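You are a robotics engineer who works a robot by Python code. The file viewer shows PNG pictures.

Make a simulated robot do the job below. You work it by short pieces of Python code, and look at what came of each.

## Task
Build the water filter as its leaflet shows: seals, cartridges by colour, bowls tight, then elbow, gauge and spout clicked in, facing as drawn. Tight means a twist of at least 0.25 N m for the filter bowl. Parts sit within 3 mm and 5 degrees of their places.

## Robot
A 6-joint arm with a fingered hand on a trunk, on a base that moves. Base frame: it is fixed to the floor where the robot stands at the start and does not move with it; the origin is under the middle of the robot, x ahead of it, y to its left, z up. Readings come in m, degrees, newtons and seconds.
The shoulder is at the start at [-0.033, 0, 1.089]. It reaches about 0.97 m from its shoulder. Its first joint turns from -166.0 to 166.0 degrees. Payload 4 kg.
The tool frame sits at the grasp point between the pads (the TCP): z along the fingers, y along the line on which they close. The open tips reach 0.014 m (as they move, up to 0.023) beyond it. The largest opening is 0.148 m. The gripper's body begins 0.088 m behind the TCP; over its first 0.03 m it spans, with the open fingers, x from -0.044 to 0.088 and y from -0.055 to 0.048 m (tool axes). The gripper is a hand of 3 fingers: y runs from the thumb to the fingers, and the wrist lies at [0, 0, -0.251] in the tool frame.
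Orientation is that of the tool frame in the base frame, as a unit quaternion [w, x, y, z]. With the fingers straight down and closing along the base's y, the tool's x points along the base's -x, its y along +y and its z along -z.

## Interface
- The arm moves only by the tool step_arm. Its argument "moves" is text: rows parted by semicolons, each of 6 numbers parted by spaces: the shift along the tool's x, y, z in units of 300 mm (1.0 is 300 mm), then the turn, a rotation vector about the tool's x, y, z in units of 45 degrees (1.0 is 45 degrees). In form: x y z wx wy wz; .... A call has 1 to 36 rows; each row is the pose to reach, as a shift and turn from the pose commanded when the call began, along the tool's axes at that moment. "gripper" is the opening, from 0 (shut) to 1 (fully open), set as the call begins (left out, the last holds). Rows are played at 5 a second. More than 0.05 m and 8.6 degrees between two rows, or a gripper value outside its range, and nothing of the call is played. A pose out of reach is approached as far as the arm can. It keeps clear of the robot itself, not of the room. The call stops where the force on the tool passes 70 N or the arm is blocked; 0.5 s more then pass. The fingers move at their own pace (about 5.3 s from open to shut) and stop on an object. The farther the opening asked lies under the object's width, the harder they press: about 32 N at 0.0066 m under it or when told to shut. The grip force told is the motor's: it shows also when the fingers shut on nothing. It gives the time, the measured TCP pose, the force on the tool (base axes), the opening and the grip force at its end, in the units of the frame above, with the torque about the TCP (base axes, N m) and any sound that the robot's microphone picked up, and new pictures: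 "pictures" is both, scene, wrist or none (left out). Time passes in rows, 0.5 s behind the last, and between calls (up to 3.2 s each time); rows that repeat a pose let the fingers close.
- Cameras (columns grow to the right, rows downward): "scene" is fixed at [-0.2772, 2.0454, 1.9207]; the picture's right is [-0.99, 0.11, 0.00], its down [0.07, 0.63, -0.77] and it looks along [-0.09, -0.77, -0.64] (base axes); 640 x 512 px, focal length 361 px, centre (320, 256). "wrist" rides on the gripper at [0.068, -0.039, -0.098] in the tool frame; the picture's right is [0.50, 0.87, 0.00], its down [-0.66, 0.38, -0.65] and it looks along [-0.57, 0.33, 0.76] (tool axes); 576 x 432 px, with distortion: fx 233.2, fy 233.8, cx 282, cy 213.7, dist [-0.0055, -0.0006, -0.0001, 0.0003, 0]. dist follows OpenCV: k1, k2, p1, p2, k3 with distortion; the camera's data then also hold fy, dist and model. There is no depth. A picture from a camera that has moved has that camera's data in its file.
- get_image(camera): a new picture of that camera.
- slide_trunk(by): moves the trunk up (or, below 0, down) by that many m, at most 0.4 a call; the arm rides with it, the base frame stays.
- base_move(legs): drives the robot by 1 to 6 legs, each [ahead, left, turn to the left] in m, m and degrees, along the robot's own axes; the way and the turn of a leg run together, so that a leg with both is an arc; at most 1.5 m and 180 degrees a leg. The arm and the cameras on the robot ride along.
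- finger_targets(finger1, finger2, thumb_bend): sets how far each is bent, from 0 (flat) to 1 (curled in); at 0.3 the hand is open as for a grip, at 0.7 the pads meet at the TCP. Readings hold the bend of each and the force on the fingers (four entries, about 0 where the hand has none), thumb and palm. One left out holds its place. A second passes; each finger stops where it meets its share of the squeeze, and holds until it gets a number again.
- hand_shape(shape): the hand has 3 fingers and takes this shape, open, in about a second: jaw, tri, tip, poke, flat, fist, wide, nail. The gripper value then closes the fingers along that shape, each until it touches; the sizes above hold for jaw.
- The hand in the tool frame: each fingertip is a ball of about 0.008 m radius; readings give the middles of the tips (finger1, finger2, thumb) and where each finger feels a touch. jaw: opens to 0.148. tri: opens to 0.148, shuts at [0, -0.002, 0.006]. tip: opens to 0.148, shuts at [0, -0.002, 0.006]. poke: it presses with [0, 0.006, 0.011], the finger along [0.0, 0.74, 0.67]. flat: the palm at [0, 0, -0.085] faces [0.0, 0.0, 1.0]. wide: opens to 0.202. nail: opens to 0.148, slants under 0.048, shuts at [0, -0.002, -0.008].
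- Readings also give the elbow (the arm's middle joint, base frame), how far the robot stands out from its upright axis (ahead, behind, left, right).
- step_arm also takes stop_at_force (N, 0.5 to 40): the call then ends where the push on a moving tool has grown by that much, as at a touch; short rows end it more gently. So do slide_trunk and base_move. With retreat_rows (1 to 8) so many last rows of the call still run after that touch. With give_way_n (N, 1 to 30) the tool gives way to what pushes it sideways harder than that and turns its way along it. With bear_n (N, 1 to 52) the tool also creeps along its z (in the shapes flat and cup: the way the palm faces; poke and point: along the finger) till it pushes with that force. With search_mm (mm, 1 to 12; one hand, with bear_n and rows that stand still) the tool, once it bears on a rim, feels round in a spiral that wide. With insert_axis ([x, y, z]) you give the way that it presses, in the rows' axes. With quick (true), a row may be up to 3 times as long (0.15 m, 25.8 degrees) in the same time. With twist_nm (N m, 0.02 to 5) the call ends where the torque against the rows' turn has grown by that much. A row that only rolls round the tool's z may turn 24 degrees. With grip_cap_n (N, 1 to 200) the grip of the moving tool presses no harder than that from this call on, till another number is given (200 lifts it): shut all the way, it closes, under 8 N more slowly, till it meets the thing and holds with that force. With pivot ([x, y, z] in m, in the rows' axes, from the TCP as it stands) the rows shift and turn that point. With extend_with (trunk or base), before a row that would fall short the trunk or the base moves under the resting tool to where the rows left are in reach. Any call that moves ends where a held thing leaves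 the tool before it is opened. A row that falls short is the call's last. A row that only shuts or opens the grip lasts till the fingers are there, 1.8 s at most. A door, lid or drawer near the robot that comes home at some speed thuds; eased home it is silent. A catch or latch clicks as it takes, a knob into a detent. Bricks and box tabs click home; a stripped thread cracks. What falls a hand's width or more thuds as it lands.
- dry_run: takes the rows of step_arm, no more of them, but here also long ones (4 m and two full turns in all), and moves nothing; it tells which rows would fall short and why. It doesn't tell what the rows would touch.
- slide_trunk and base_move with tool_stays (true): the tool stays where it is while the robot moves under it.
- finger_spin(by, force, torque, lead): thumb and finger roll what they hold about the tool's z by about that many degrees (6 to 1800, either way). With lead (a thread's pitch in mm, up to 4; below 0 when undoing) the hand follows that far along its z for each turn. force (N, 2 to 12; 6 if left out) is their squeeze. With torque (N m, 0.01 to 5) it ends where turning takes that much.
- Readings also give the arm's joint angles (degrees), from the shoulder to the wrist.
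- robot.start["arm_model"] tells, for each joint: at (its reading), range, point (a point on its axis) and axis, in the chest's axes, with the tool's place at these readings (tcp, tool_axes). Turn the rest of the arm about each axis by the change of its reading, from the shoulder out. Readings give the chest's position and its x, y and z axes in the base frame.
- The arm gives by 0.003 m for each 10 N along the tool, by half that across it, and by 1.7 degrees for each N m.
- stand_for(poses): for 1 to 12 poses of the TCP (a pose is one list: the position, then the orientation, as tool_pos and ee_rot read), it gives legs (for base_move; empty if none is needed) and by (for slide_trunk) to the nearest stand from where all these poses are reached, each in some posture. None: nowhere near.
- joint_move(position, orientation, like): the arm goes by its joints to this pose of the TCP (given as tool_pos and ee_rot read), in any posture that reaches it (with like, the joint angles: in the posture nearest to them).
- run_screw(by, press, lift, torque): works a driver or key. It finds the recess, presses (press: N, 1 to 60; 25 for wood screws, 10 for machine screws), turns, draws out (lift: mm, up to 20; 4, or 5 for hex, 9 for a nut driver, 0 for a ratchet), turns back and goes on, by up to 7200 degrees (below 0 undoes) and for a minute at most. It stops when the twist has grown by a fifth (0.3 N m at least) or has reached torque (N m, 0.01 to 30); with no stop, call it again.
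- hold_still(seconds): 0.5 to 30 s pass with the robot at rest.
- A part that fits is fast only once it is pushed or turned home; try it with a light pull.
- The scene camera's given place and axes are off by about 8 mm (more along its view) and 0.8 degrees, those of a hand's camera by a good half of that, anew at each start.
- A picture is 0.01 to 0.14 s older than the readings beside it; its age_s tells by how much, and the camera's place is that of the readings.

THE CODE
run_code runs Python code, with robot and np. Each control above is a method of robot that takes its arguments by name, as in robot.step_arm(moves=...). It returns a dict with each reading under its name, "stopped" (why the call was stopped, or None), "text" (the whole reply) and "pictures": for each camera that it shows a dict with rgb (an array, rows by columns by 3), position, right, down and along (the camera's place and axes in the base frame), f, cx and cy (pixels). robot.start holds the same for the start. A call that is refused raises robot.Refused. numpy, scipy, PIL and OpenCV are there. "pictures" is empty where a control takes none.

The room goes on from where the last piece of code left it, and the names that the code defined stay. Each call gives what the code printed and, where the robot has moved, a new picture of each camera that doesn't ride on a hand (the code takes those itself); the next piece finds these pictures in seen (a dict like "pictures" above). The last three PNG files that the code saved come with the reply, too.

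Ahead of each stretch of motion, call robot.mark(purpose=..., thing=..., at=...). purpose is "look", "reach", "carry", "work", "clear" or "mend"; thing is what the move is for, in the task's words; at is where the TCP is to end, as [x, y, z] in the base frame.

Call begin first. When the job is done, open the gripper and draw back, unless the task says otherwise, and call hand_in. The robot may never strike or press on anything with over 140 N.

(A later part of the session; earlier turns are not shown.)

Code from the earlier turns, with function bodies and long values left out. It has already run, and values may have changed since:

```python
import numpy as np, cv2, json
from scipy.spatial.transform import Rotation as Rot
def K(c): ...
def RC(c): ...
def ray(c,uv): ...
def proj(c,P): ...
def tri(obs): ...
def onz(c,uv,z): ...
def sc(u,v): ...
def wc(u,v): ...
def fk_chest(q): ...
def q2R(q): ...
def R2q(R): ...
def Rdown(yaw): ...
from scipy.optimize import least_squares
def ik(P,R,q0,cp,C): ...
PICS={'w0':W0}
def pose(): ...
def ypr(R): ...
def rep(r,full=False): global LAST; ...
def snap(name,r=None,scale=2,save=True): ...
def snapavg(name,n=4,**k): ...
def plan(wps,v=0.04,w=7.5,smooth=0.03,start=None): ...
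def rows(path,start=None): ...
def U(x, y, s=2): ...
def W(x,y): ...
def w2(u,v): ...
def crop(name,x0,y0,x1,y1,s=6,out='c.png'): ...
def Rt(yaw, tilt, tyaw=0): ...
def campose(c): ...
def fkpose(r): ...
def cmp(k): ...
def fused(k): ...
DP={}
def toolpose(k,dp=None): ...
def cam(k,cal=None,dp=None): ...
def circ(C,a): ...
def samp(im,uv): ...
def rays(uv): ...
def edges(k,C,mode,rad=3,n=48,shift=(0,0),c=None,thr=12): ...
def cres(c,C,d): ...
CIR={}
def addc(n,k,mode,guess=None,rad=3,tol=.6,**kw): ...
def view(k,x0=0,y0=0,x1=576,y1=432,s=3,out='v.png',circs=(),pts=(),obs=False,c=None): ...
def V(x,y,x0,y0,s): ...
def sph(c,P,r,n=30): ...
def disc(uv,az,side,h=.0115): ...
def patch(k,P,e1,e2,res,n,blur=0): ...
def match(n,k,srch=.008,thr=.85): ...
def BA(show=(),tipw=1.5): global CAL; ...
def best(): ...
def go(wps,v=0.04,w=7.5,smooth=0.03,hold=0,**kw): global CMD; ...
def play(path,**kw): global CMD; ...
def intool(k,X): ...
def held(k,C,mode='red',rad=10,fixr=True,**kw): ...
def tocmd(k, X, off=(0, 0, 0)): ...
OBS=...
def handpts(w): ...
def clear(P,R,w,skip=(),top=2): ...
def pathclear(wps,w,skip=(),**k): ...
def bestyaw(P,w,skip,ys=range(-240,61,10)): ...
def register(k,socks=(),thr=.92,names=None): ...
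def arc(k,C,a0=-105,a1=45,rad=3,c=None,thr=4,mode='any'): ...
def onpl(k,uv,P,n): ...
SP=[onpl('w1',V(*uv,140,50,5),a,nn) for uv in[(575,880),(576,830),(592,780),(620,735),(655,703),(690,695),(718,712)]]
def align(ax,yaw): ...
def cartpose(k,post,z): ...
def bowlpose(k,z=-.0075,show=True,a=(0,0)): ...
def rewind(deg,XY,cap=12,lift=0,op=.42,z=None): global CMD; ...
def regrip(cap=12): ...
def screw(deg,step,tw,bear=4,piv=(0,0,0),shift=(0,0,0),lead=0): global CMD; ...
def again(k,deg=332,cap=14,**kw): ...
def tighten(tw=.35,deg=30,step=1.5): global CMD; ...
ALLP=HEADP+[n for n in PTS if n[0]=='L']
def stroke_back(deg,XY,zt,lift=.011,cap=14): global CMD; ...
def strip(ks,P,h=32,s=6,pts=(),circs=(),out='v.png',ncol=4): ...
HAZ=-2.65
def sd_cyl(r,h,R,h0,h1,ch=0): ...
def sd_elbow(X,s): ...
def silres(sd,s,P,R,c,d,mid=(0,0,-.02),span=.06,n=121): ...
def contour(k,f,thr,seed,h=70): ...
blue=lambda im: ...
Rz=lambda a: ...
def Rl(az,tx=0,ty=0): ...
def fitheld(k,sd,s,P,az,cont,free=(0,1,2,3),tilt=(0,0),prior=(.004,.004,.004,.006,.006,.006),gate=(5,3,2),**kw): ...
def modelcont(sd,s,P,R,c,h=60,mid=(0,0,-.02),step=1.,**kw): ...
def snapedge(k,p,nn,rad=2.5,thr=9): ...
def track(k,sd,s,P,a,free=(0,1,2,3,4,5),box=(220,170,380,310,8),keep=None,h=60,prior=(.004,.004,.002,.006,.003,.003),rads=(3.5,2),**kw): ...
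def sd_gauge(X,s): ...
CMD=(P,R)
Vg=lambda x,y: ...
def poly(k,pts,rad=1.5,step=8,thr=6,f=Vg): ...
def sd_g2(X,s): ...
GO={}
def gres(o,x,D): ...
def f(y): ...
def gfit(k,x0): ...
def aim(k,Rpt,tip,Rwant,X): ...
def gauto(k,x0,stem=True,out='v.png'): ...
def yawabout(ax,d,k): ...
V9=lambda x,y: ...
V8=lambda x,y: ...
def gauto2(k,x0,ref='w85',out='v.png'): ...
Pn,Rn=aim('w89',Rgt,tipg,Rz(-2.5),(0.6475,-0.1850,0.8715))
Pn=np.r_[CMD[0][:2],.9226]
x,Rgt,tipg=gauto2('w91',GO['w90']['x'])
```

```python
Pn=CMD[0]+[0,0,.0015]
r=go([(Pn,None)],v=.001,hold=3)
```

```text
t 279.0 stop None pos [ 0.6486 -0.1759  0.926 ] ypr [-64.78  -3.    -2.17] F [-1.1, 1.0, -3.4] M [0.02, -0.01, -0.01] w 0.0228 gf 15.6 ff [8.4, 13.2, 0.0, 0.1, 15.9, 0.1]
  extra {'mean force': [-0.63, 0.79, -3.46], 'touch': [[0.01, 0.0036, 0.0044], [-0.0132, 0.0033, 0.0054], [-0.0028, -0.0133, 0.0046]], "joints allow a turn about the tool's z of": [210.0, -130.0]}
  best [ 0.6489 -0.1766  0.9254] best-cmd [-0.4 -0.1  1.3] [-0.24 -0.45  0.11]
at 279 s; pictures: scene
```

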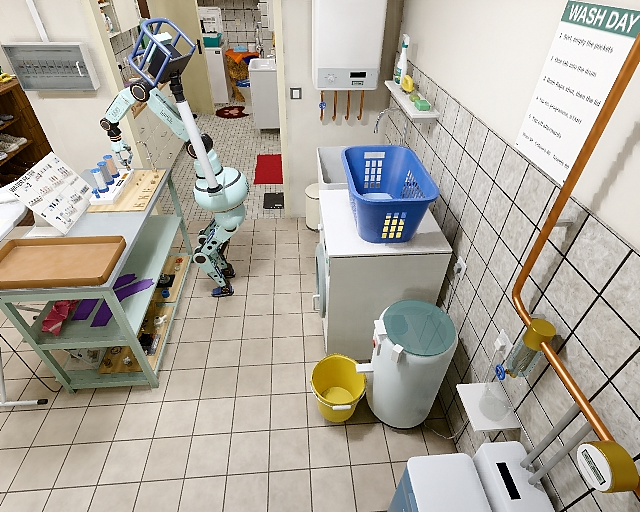

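```python
OBS['gauge']=(0.6473,-0.1855,.0215,.86,.940)
Rs0=Rdown(HAZ-90);SA=np.array([0.5105,-0.2278]);OFF=np.array([-.0007,-.0005,.0015])
wps=[((.649,-.179,.965),None),((.615,-.185,1.05),Rdown(-78)),((.53,-.222,1.068),Rs0),((*SA,1.045),Rs0)]
print(pathclear(wps,.056,('gauge','sockBar')),[clear(P,R,.056,(),1) for P,R in plan(wps,v=.01,start=CMD)[:6]])
print(clear((*SA,.975),Rs0,.056,(),3),clear((*SA,.975),Rs0,.006,('spout',),3),clear((*SA,.968),Rs0,.006,('spout',),3))
SO=np.array(CIR['sockOut'][:3]);Rs1=Rdown(HAZ-180)
print(clear((*SO[:2],1.008),Rs1,.056,(),3))
print(robot.dry_run(moves=rows([(np.array(p),R if R is not None else CMD[1]) for p,R in wps]+[(np.r_[SA,.97],Rs0),(np.r_[SA,1.04],Rs0),(np.array([.65,-.245,1.045]),Rdown(HAZ-150)),(np.r_[SO[:2],1.04],Rs1),(np.r_[SO[:2],1.0],Rs1),(np.r_[SO[:2],1.12],Rs1)],CMD))['text'])
```

```text
(10.8, 'spout3') [[(0.5, 'gauge')], [(0.8, 'gauge')], [(2.1, 'gauge')], [(8.0, 'gauge')], [(15.1, 'spout6')], [(14.4, 'spout6')]]
[(20.2, 'spout'), (20.9, 'spout3'), (21.0, 'spout4')] [(15.4, 'spout0'), (17.9, 'spout3'), (19.9, 'spout2')] [(14.0, 'spout4'), (14.5, 'spout3'), (18.0, 'spout2')]
[(11.3, 'bowlR'), (59.3, 'gauge'), (84.0, 'bowlM')]
every row is in reach
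fingertips at the last pose, as now bent (base frame): [[0.74, -0.196, 1.119], [0.71, -0.196, 1.119], [0.726, -0.17, 1.119]]
at 279 s; pictures: scene
```

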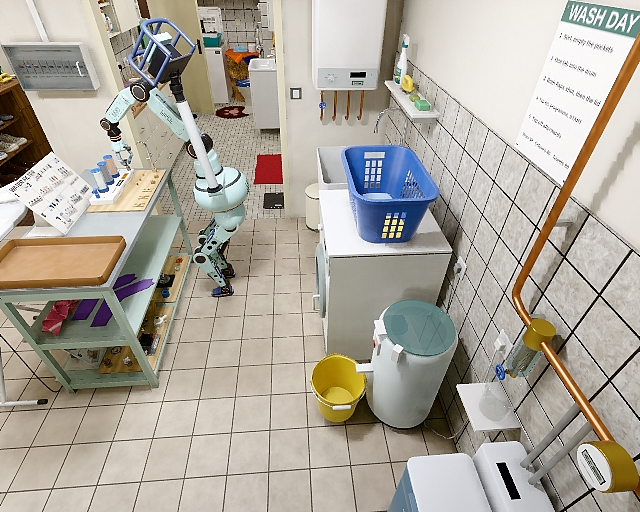

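```python
robot.mark(purpose='clear',thing='gauge',at=[.649,-.178,.97])
Pn=CMD[0]-[0,0,.0015]
r=play([(Pn,CMD[1])]*4,gripper=.37)
snapavg('w92',n=6,save=False)
register('w92',('sockOut',),names=ALLP,thr=.9)
x,Rgt,tipg=gauto2('w92',GO['w90']['x']+[0,0,-.0003,0,0,0])
view('w92',235,175,345,290,8,'v2.png')
wps=[((.649,-.178,.975),None),((.63,-.178,1.055),Rdown(-75)),((.535,-.218,1.075),Rs0),((*SA,1.055),Rs0),((*SA,1.03),Rs0)]
print(pathclear(wps,.056,('gauge','sockBar')))
```

```text
t 280.2 stop None pos [ 0.6486 -0.1786  0.925 ] ypr [-64.94  -3.01  -2.16] F [-0.2, 0.2, 0.5] M [0.05, 0.0, -0.01] w 0.0559 gf 0.0 ff [0.1, 0.1, 0.1, 0.0, 0.0, 0.1]
  extra {'mean force': [-0.04, 0.5, 0.15], "joints allow a turn about the tool's z of": [210.0, -130.0]}
  best [ 0.6485 -0.1788  0.9249] best-cmd [-0.8 -2.3  2.3] [-0.24 -0.4  -0.03]
{'H6': 0.94, 'H7': 0.91, 'H8': 0.94}
sockOut w92 48 [ 0.7272 -0.1907  0.8858  0.0049] rms 0.11 med 102.5
w92 dp [ 0.2  1.3 -0.7] [-0.02 -0.01  0.03] res [-0.3  0.2  0.  -0.2 -0.1 -1.1]
w92 [ -6.8  -3.7   6.2 116.9  -2.3   2.8] 0.29 tip [-0.0044 -0.0017  0.0563] world tip [ 0.648  -0.1858  0.8682] centre [ 0.6478 -0.1857  0.9184] up [-0.0034  0.0032  1.    ] az -1.9
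(15.1, 'spout3')
at 280 s; pictures: scene, v.png, v2.png
```

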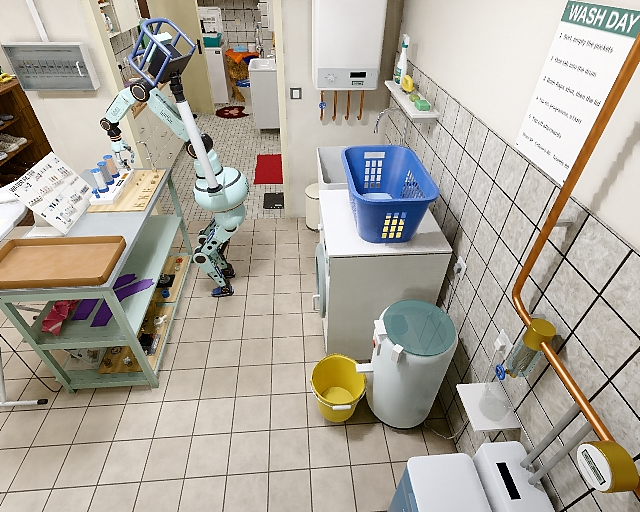

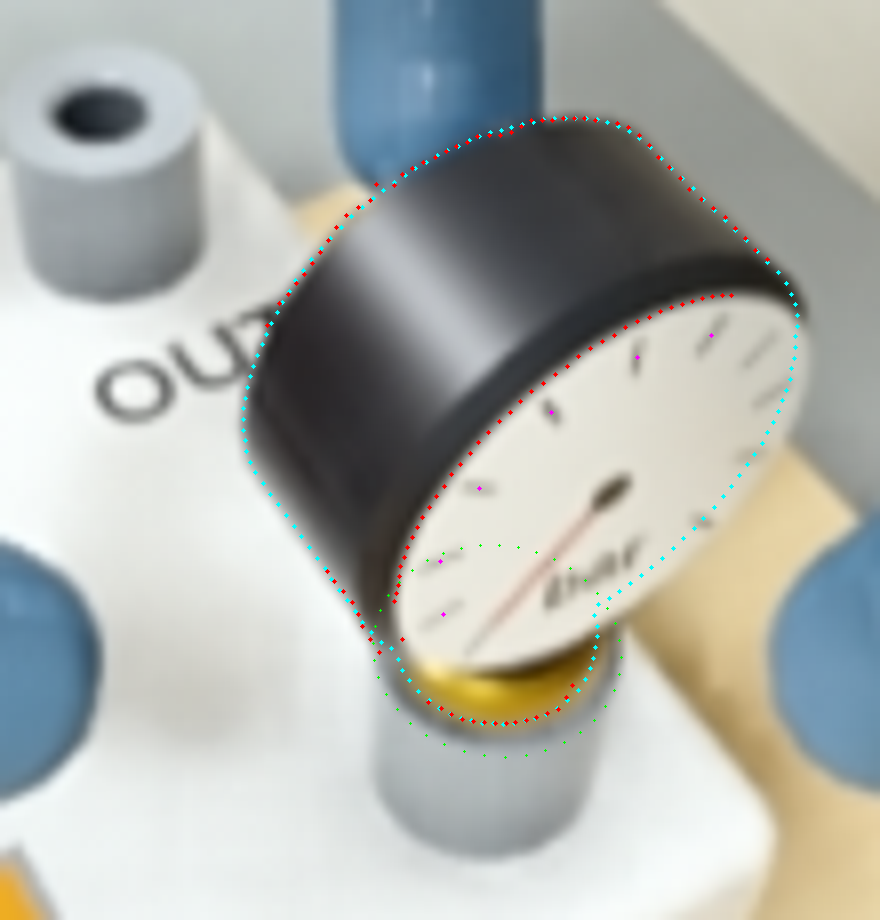

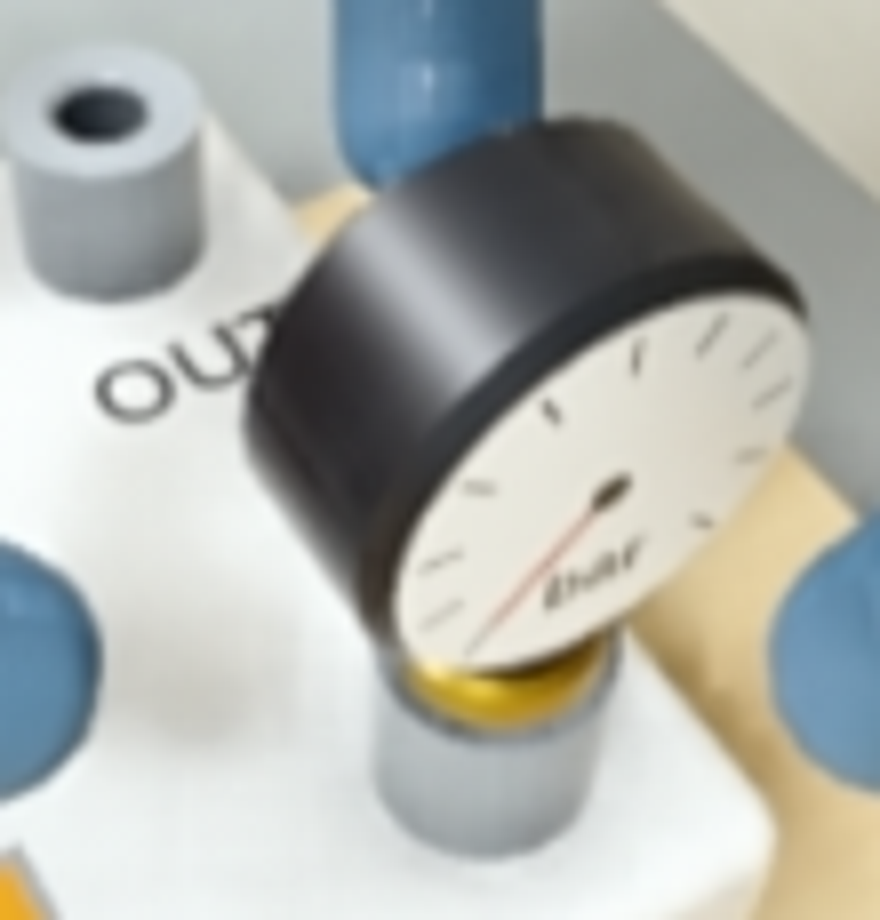

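```python
robot.mark(purpose='reach',thing='spout',at=[*SA,.972])
r=go([((.649,-.177,.975),None),((.63,-.178,1.055),Rdown(-75)),((.535,-.218,1.075),Rs0),(np.r_[SA,1.05]-OFF,Rs0)],v=.03)
snapavg('w93',n=6,scale=2,save=True)
register('w93',(),names=ALLP,thr=.9)
view('w93',180,120,380,330,5,'v.png',pts=SP+[np.r_[SA,z] for z in(.848,.884,.93,.97)],circs=[[*SA,.8475,.0135]])
```

```text
t 282.8 stop None pos [ 0.5095 -0.2265  1.0501] ypr [-92.43  -0.24   0.25] F [-0.3, 0.2, -0.1] M [-0.02, 0.02, 0.0] w 0.0555 gf 0.0 ff [0.1, 0.0, 0.0, 0.1, 0.0, 0.0]
  extra {"joints allow a turn about the tool's z of": [200.0, -130.0]}
  best [ 0.51   -0.2277  1.0505] best-cmd [-1.2 -0.4  2. ] [-0.26 -0.26  0.14]
{'H6': 0.96, 'H7': 0.94, 'H8': 0.96}
w93 dp [0.4 1.1 0.2] [ 0.02 -0.01 -0.  ] res [ 0.   0.4  0.2 -0.  -0.1 -0.6]
at 283 s; pictures: scene, w93.png, v.png
```

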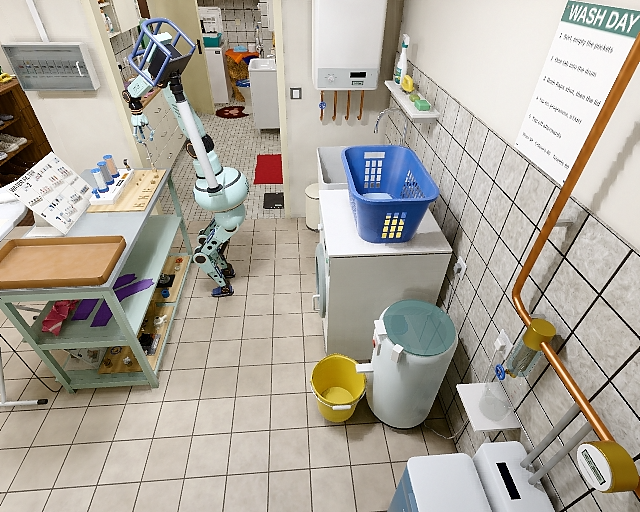

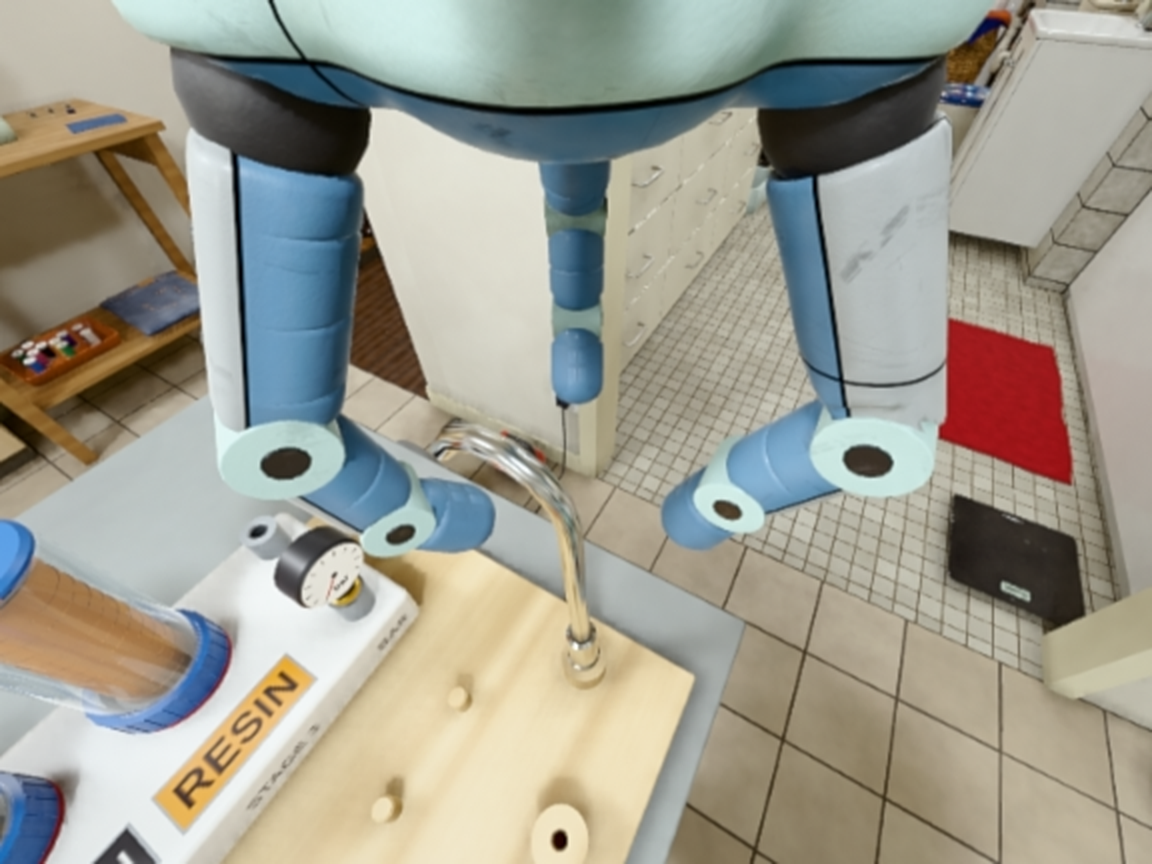

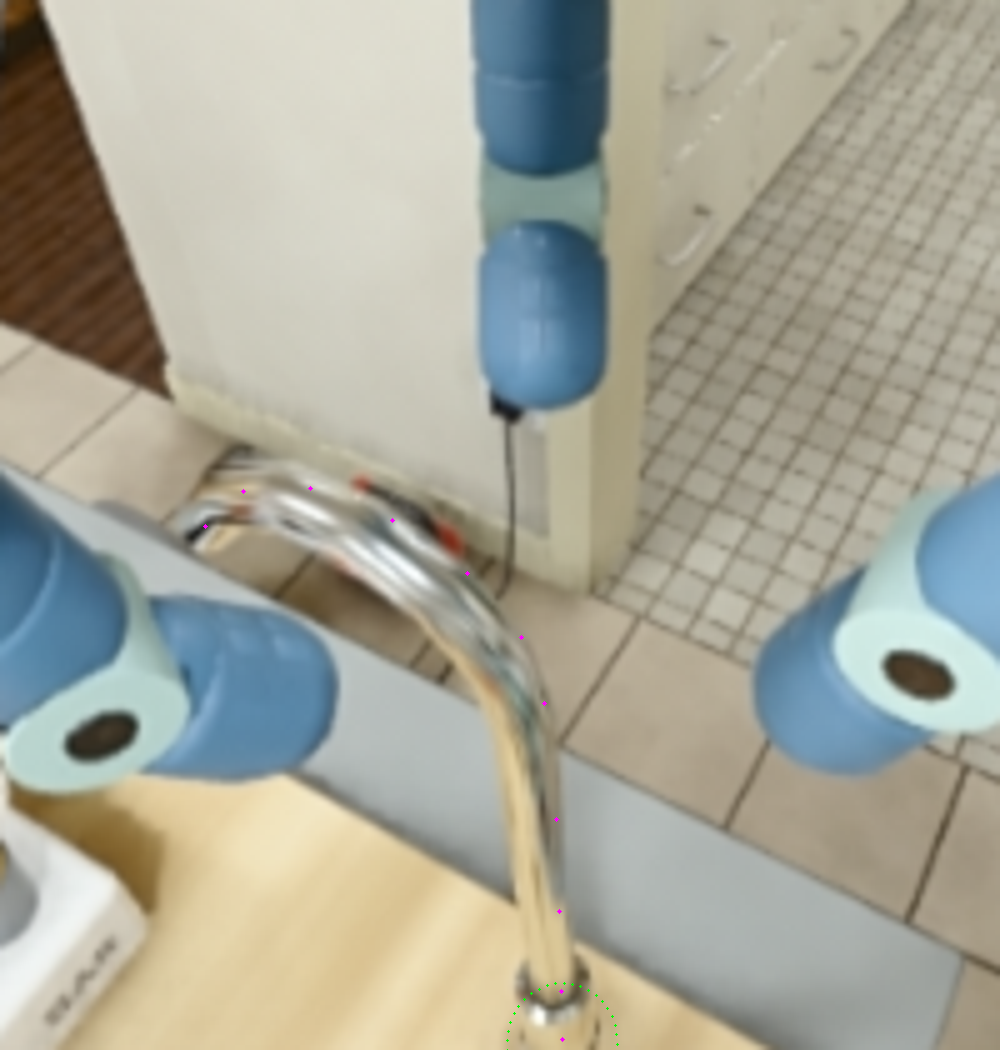

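```python
pts=np.array(SP+[np.r_[SA,z] for z in(.848,.884,.93,.97)])
for k in PICS:
    try: c=cam(k)
    except Exception: continue
    if ((pts-c['position'])@c['along']).min()<.02: continue
    uv=proj(c,pts);ins=(uv[:,0]>0)&(uv[:,0]<576)&(uv[:,1]>0)&(uv[:,1]<432)
    if ins.sum()>=6: print(k,ins.sum(),c['position'].round(2),(575-uv[:,0]).min().round(),(575-uv[:,0]).max().round(),(431-uv[:,1]).min().round(),(431-uv[:,1]).max().round())
view('w93',205,200,325,350,7,'v.png')
```

```text
w0 11 [ 0.21 -0.35  1.22] 313.0 337.0 123.0 215.0
w1 11 [ 0.39 -0.35  1.22] 255.0 283.0 189.0 285.0
w4 11 [0.46 0.27 1.09] 388.0 428.0 6.0 128.0
w19 11 [ 0.53 -0.04  1.06] 365.0 465.0 26.0 236.0
w25 11 [ 0.52 -0.09  1.06] 354.0 480.0 38.0 281.0
w26 6 [ 0.52 -0.1   1.02] 354.0 534.0 -96.0 271.0
w27 6 [ 0.52 -0.1   1.02] 354.0 534.0 -96.0 271.0
w53 6 [0.8  0.07 1.09] -34.0 110.0 45.0 179.0
w54 6 [0.8  0.07 1.09] -41.0 108.0 38.0 176.0
w55 11 [0.77 0.13 1.09] 216.0 264.0 8.0 130.0
w62 11 [ 0.78 -0.14  1.09] 39.0 156.0 59.0 210.0
w93 11 [ 0.47 -0.15  1.15] 221.0 292.0 217.0 327.0
at 283 s; pictures: v.png
```

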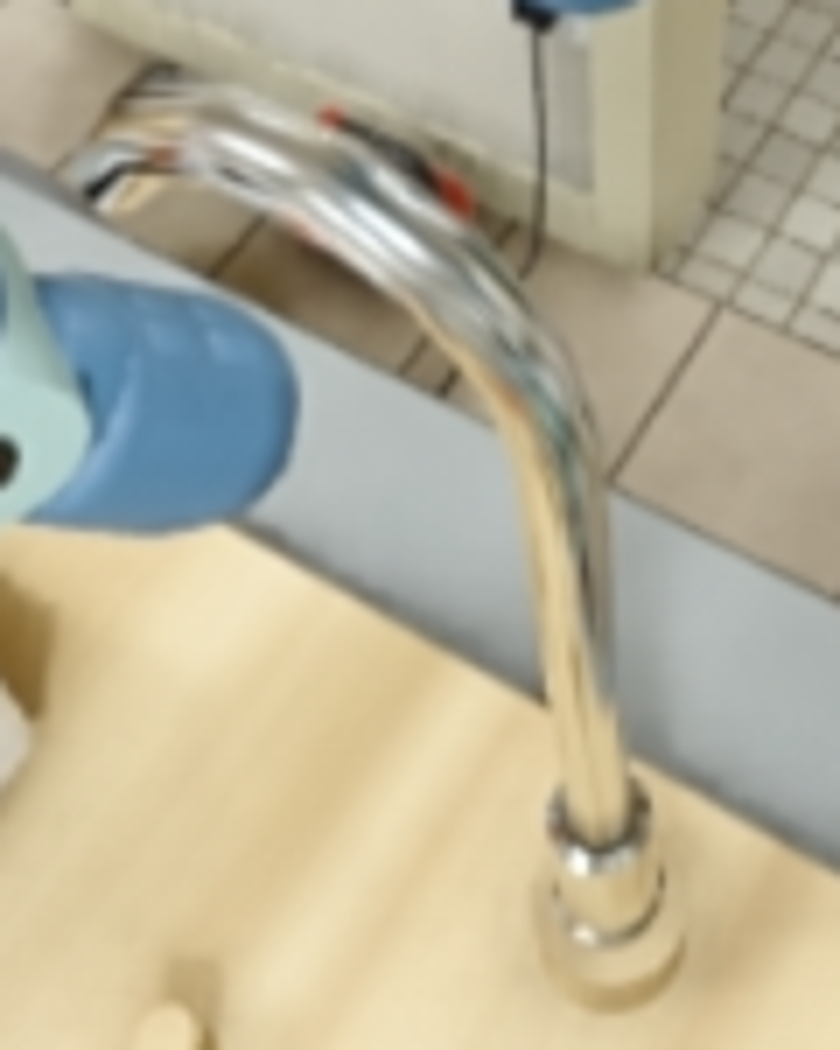

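```python
view('w25',330,10,510,310,4,'v.png',pts=pts)
view('w62',20,40,180,230,5,'v2.png',pts=pts)
view('w1',235,175,305,300,8,'v3.png',pts=pts)
```

```text
at 283 s; pictures: v.png, v2.png, v3.png
```

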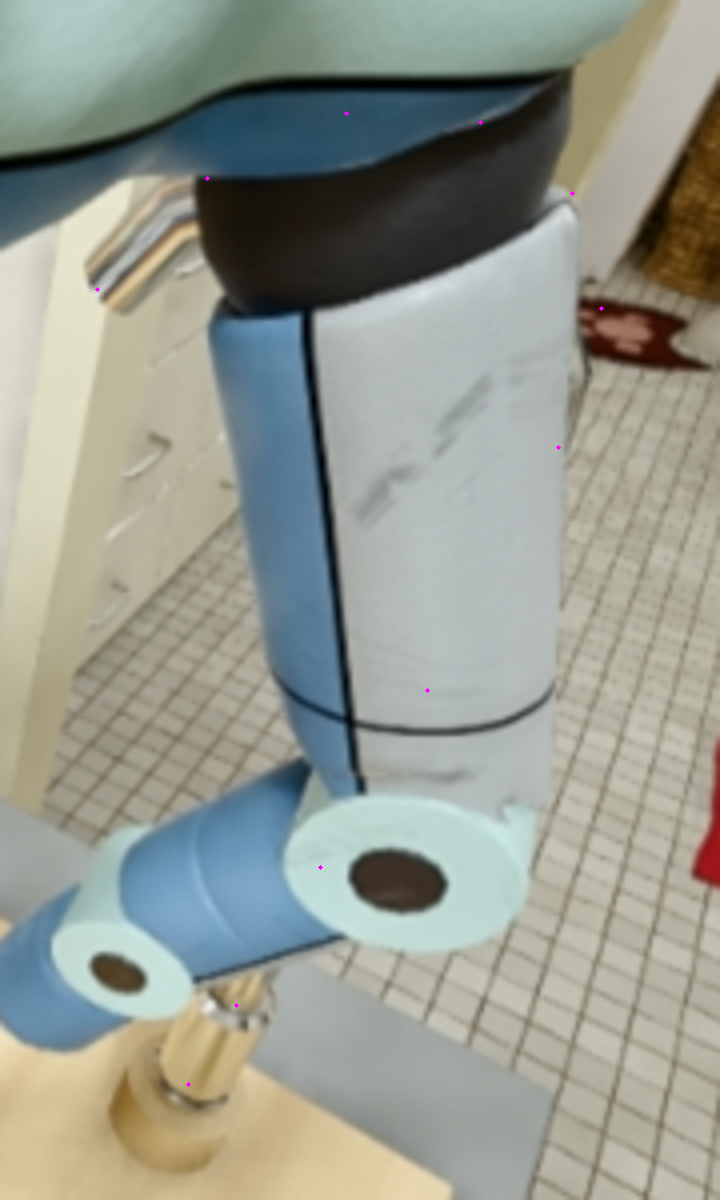

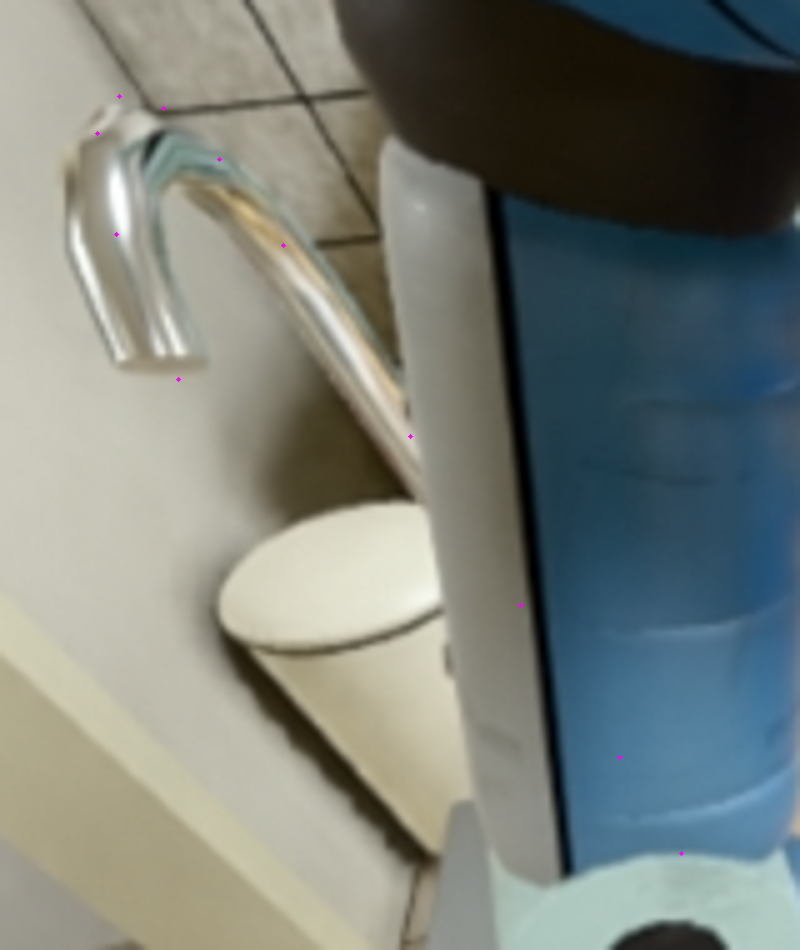

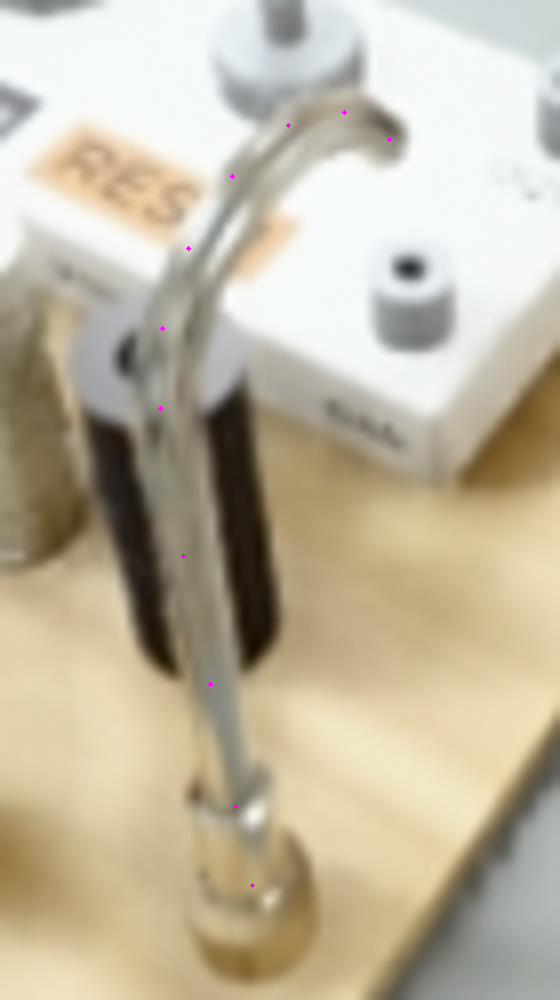

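```python
def spline_sp(D):
    H,Ra,th,L,rt,hc,rc=D;a=np.linspace(0,np.radians(th*1e3),40)
    arc_=np.c_[Ra*(1-np.cos(a)),0*a,H+Ra*np.sin(a)];e=arc_[-1]+L*np.array([np.sin(a[-1]),0,np.cos(a[-1])])
    return np.vstack([[0,0,0],arc_,e])
def raydist(c,uv,Q):
    Rc=np.array([c['right'],c['down'],c['along']]).T;D=rays(np.array(uv,float))@Rc.T;D/=np.linalg.norm(D,axis=1)[:,None]
    A=Q[:-1]-c['position'];B=np.diff(Q,axis=0)
    Ap=A[None]-(D@A.T)[...,None]*D[:,None];Bp=B[None]-(D@B.T)[...,None]*D[:,None]
    t=np.clip(-(Ap*Bp).sum(2)/((Bp*Bp).sum(2)+1e-15),0,1);d=np.linalg.norm(Ap+t[...,None]*Bp,axis=2);j=d.argmin(1);i=np.arange(len(j))
    return d[i,j],np.linalg.norm(A[j]+t[i,j][:,None]*B[j],axis=1)
def spres(o,c,P,R,D):
    Q=P+spline_sp(D)@R.T;r=[]
    if 's' in o: d,z=raydist(c,o['s'],Q);r.append((d-D[4])/z*233.5)
    if 'c' in o: d,z=raydist(c,o['c'],P+np.array([[0,0,0],[0,0,D[5]]])@R.T);r.append((d-D[6])/z*233.5)
    if 'tip' in o: r.append(proj(c,Q[-1])[0]-o['tip'])
    if 'ctop' in o: r.append(proj(c,P+R@[0,0,D[5]])[0]-o['ctop'])
    if 'cbot' in o: r.append(proj(c,P)[0]-o['cbot'])
    return np.concatenate(r)
def mk(x0,y0,s_,**kw): return {n:(np.array([V(*p,x0,y0,s_) for p in v]) if isinstance(v,list) else np.array(V(*v,x0,y0,s_))) for n,v in kw.items()}
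SO_={}
SO_['w93']=mk(205,200,7,s=[(549,705),(536,620),(520,510),(503,435),(460,365),(400,300),(320,250),(240,195),(165,182),(130,205),(75,160),(115,110),(200,83),(345,130),(440,200),(520,285),(585,390),(608,490),(612,600),(618,690),(626,750),(560,770)],c=[(548,820),(652,812),(664,885),(553,895)],tip=(88,195),ctop=(600,818),cbot=(609,892))
SO_['w62']=mk(20,40,5,s=[(110,355),(67,245),(62,165),(120,102),(215,148),(305,240),(400,375),(415,495),(310,355),(230,238),(180,190),(163,220),(205,355)],tip=(158,362))
SO_['w1']=mk(235,175,8,s=[(180,660),(240,655),(130,430),(205,420),(150,530),(222,530),(145,300),(220,300),(200,205),(268,220),(290,105),(310,160),(355,92)],c=[(190,800),(272,795),(197,885),(282,880)],tip=(385,145),ctop=(230,795),cbot=(240,885))
SO_['w25']=mk(330,10,4,s=[(85,272),(120,312),(140,210),(180,255),(590,365)],c=[(160,1060),(228,1095),(200,1000),(270,1020)],tip=(102,292),ctop=(237,1000),cbot=(193,1080))
SO_['w78']=mk(0,0,2,s=[(1100,340),(1140,326),(1140,422)],tip=(1075,392))
def f(y):
    D=y[:7];P=y[7:10];R=Rot.from_rotvec(np.radians([y[11]*1e3,y[12]*1e3,0])).as_matrix()@Rz(y[10]*1e3);dps=y[13:].reshape(-1,3)
    return np.concatenate([(D-DS0)/[.02,.01,.02,.01,.001,.003,.001],[(P[2]-.8475)/.0007],dps.ravel()/.001]+[spres(o,cam(k,None,DP.get(k,np.zeros(6))+np.r_[d,0,0,0]),P,R,D)/(.6 if k!='w78' else 3) for (k,o),d in zip(SO_.items(),dps)])
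DS0=np.array([.152,.031,.140,.012,.005,.036,.008])
o=least_squares(f,np.r_[DS0,SA,.8475,-.002,0,.001,np.zeros(3*len(SO_))],x_scale=1e-3,loss='soft_l1');sig=np.sqrt(np.diag(np.linalg.inv(o.jac.T@o.jac)))
print((o.x*1e3).round(1));print((sig*1e3).round(1));print(np.median(abs(o.fun)),abs(o.fun).max())
DS=o.x[:7];PS=o.x[7:10];RS=Rot.from_rotvec(np.radians([o.x[11]*1e3,o.x[12]*1e3,0])).as_matrix()@Rz(o.x[10]*1e3)
Q=PS+spline_sp(DS)@RS.T;print(PS+RS@[0,0,.118],Q[:,2].max(),Q[-1])
view('w93',205,200,325,350,7,'v.png',pts=list(Q)+[PS+RS@[0,0,z] for z in np.arange(0,.15,.012)])
```

```text
[ 151.6   29.4  140.1    9.4    4.8   36.9    8.2  510.1 -227.8  848.3   -2.3   -0.1    1.8   -1.    -0.2   -0.3    0.4    0.5   -2.     0.4   -1.1   -0.
    0.3    0.8    0.2   -0.3   -0.1   -0.1]
[1.2 0.4 3.1 2.  0.1 1.2 0.3 0.7 0.8 1.1 0.5 0.2 0.  0.7 0.7 0.8 1.1 0.8 0.8 0.8 0.9 0.8 0.7 0.9 0.7 0.8 0.9 0.7]
0.45635454631386735 5.247557232809044
[ 0.5138 -0.2276  0.9662] 1.0282029619844972 [ 0.573  -0.2299  1.0096]
at 283 s; pictures: v.png
```

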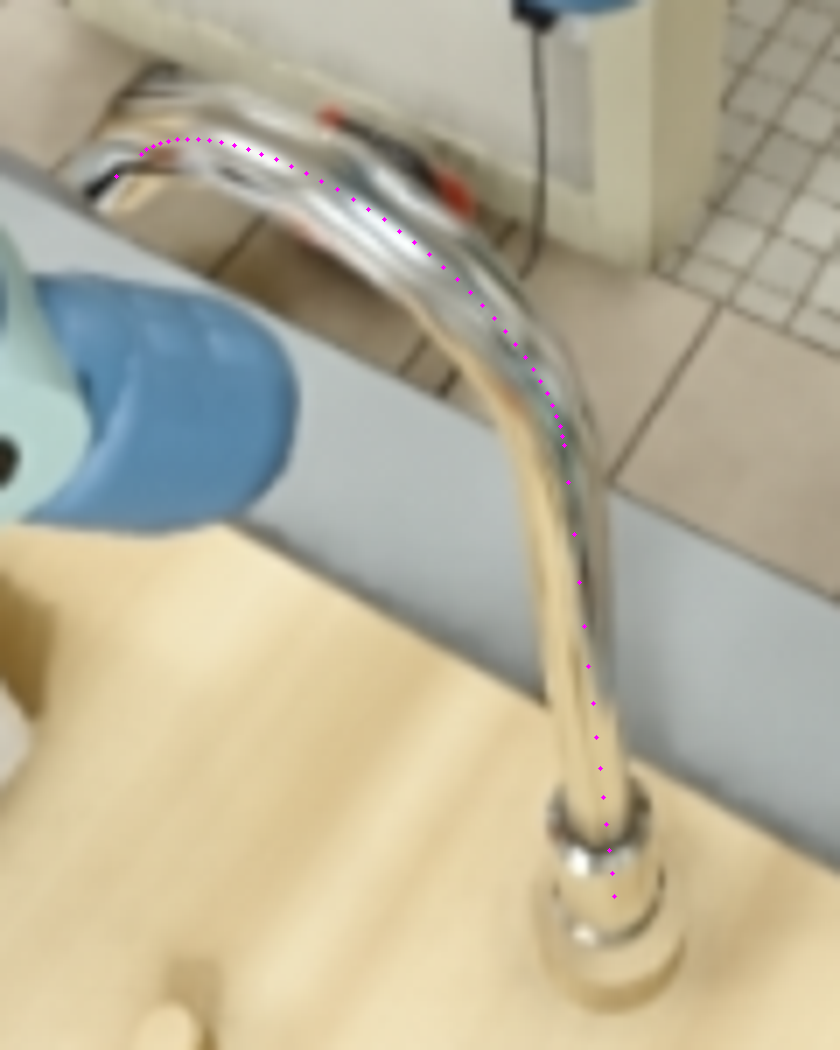

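```python
P_,R_=toolpose('w93');P_=P_+[-.001,-.0002,-.0003]
Pn=CMD[0]+np.array([.5118,-.2277,.965])-P_;print(Pn)
robot.mark(purpose='reach',thing='spout',at=list(Pn))
r=go([(Pn,None)],v=.018,gripper=.3)
snapavg('w94',n=6,scale=2,save=True)
register('w94',(),names=ALLP,thr=.9)
view('w94',170,60,330,320,4,'v.png',pts=list(Q)+[PS+RS@[0,0,z] for z in np.arange(0,.15,.012)])
```

```text
[ 0.514  -0.2285  0.9631]
t 284.4 stop None pos [ 0.5108 -0.2307  0.967 ] ypr [-92.43  -0.32   0.17] F [0.3, 0.2, 0.3] M [0.03, 0.0, -0.03] w 0.0434 gf 0.1 ff [0.0, 0.0, 0.1, 0.0, 0.0, 0.1]
  extra {"joints allow a turn about the tool's z of": [200.0, -130.0]}
  best [ 0.512  -0.2308  0.9665] best-cmd [-2.  -2.2  3.4] [-0.29 -0.15  0.12]
{'H7': 0.93, 'H8': 0.95}
w94 dp [-0.4  0.8 -0.4] [0.   0.01 0.01] res [ 0.1  0.2 -0.1 -0.7]
at 284 s; pictures: scene, w94.png, v.png
```

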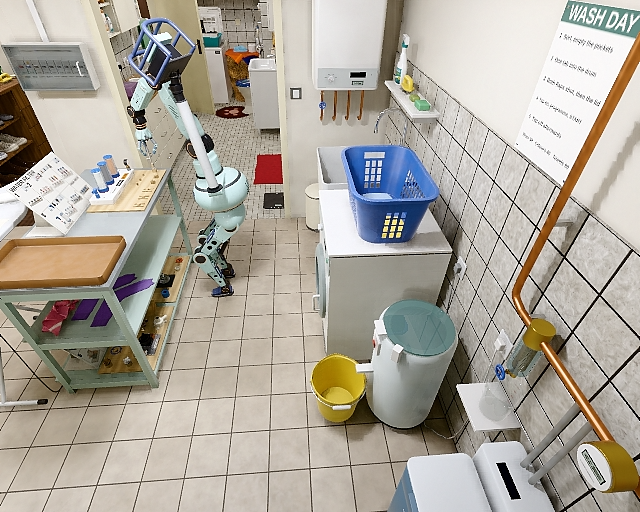

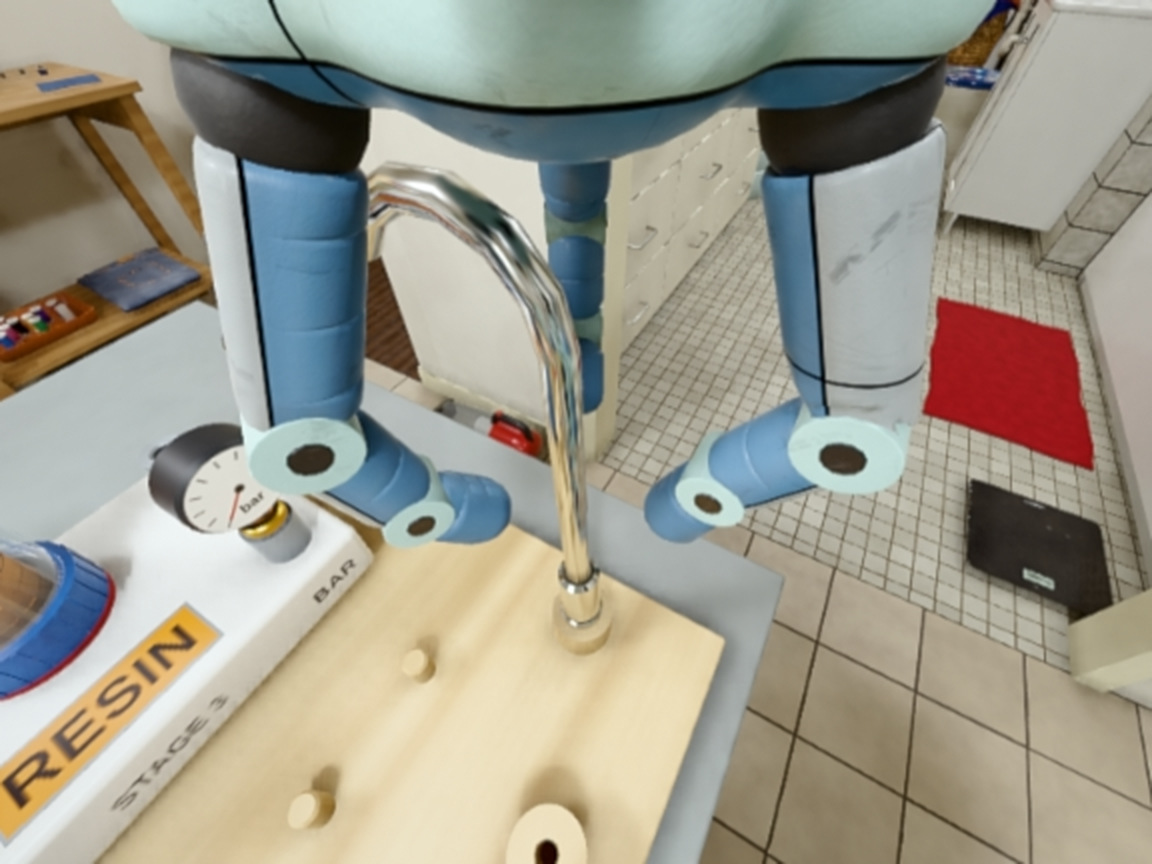

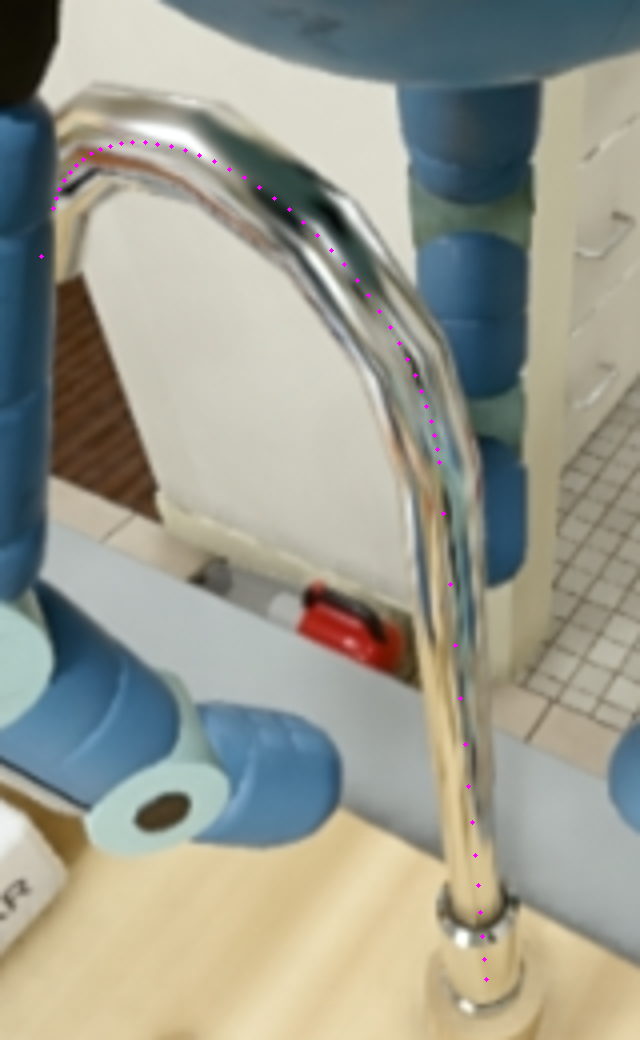

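```python
view('w94',175,70,305,210,8,'v.png')
view('w94',255,200,325,335,8,'v2.png')
```

```text
at 284 s; pictures: v.png, v2.png
```

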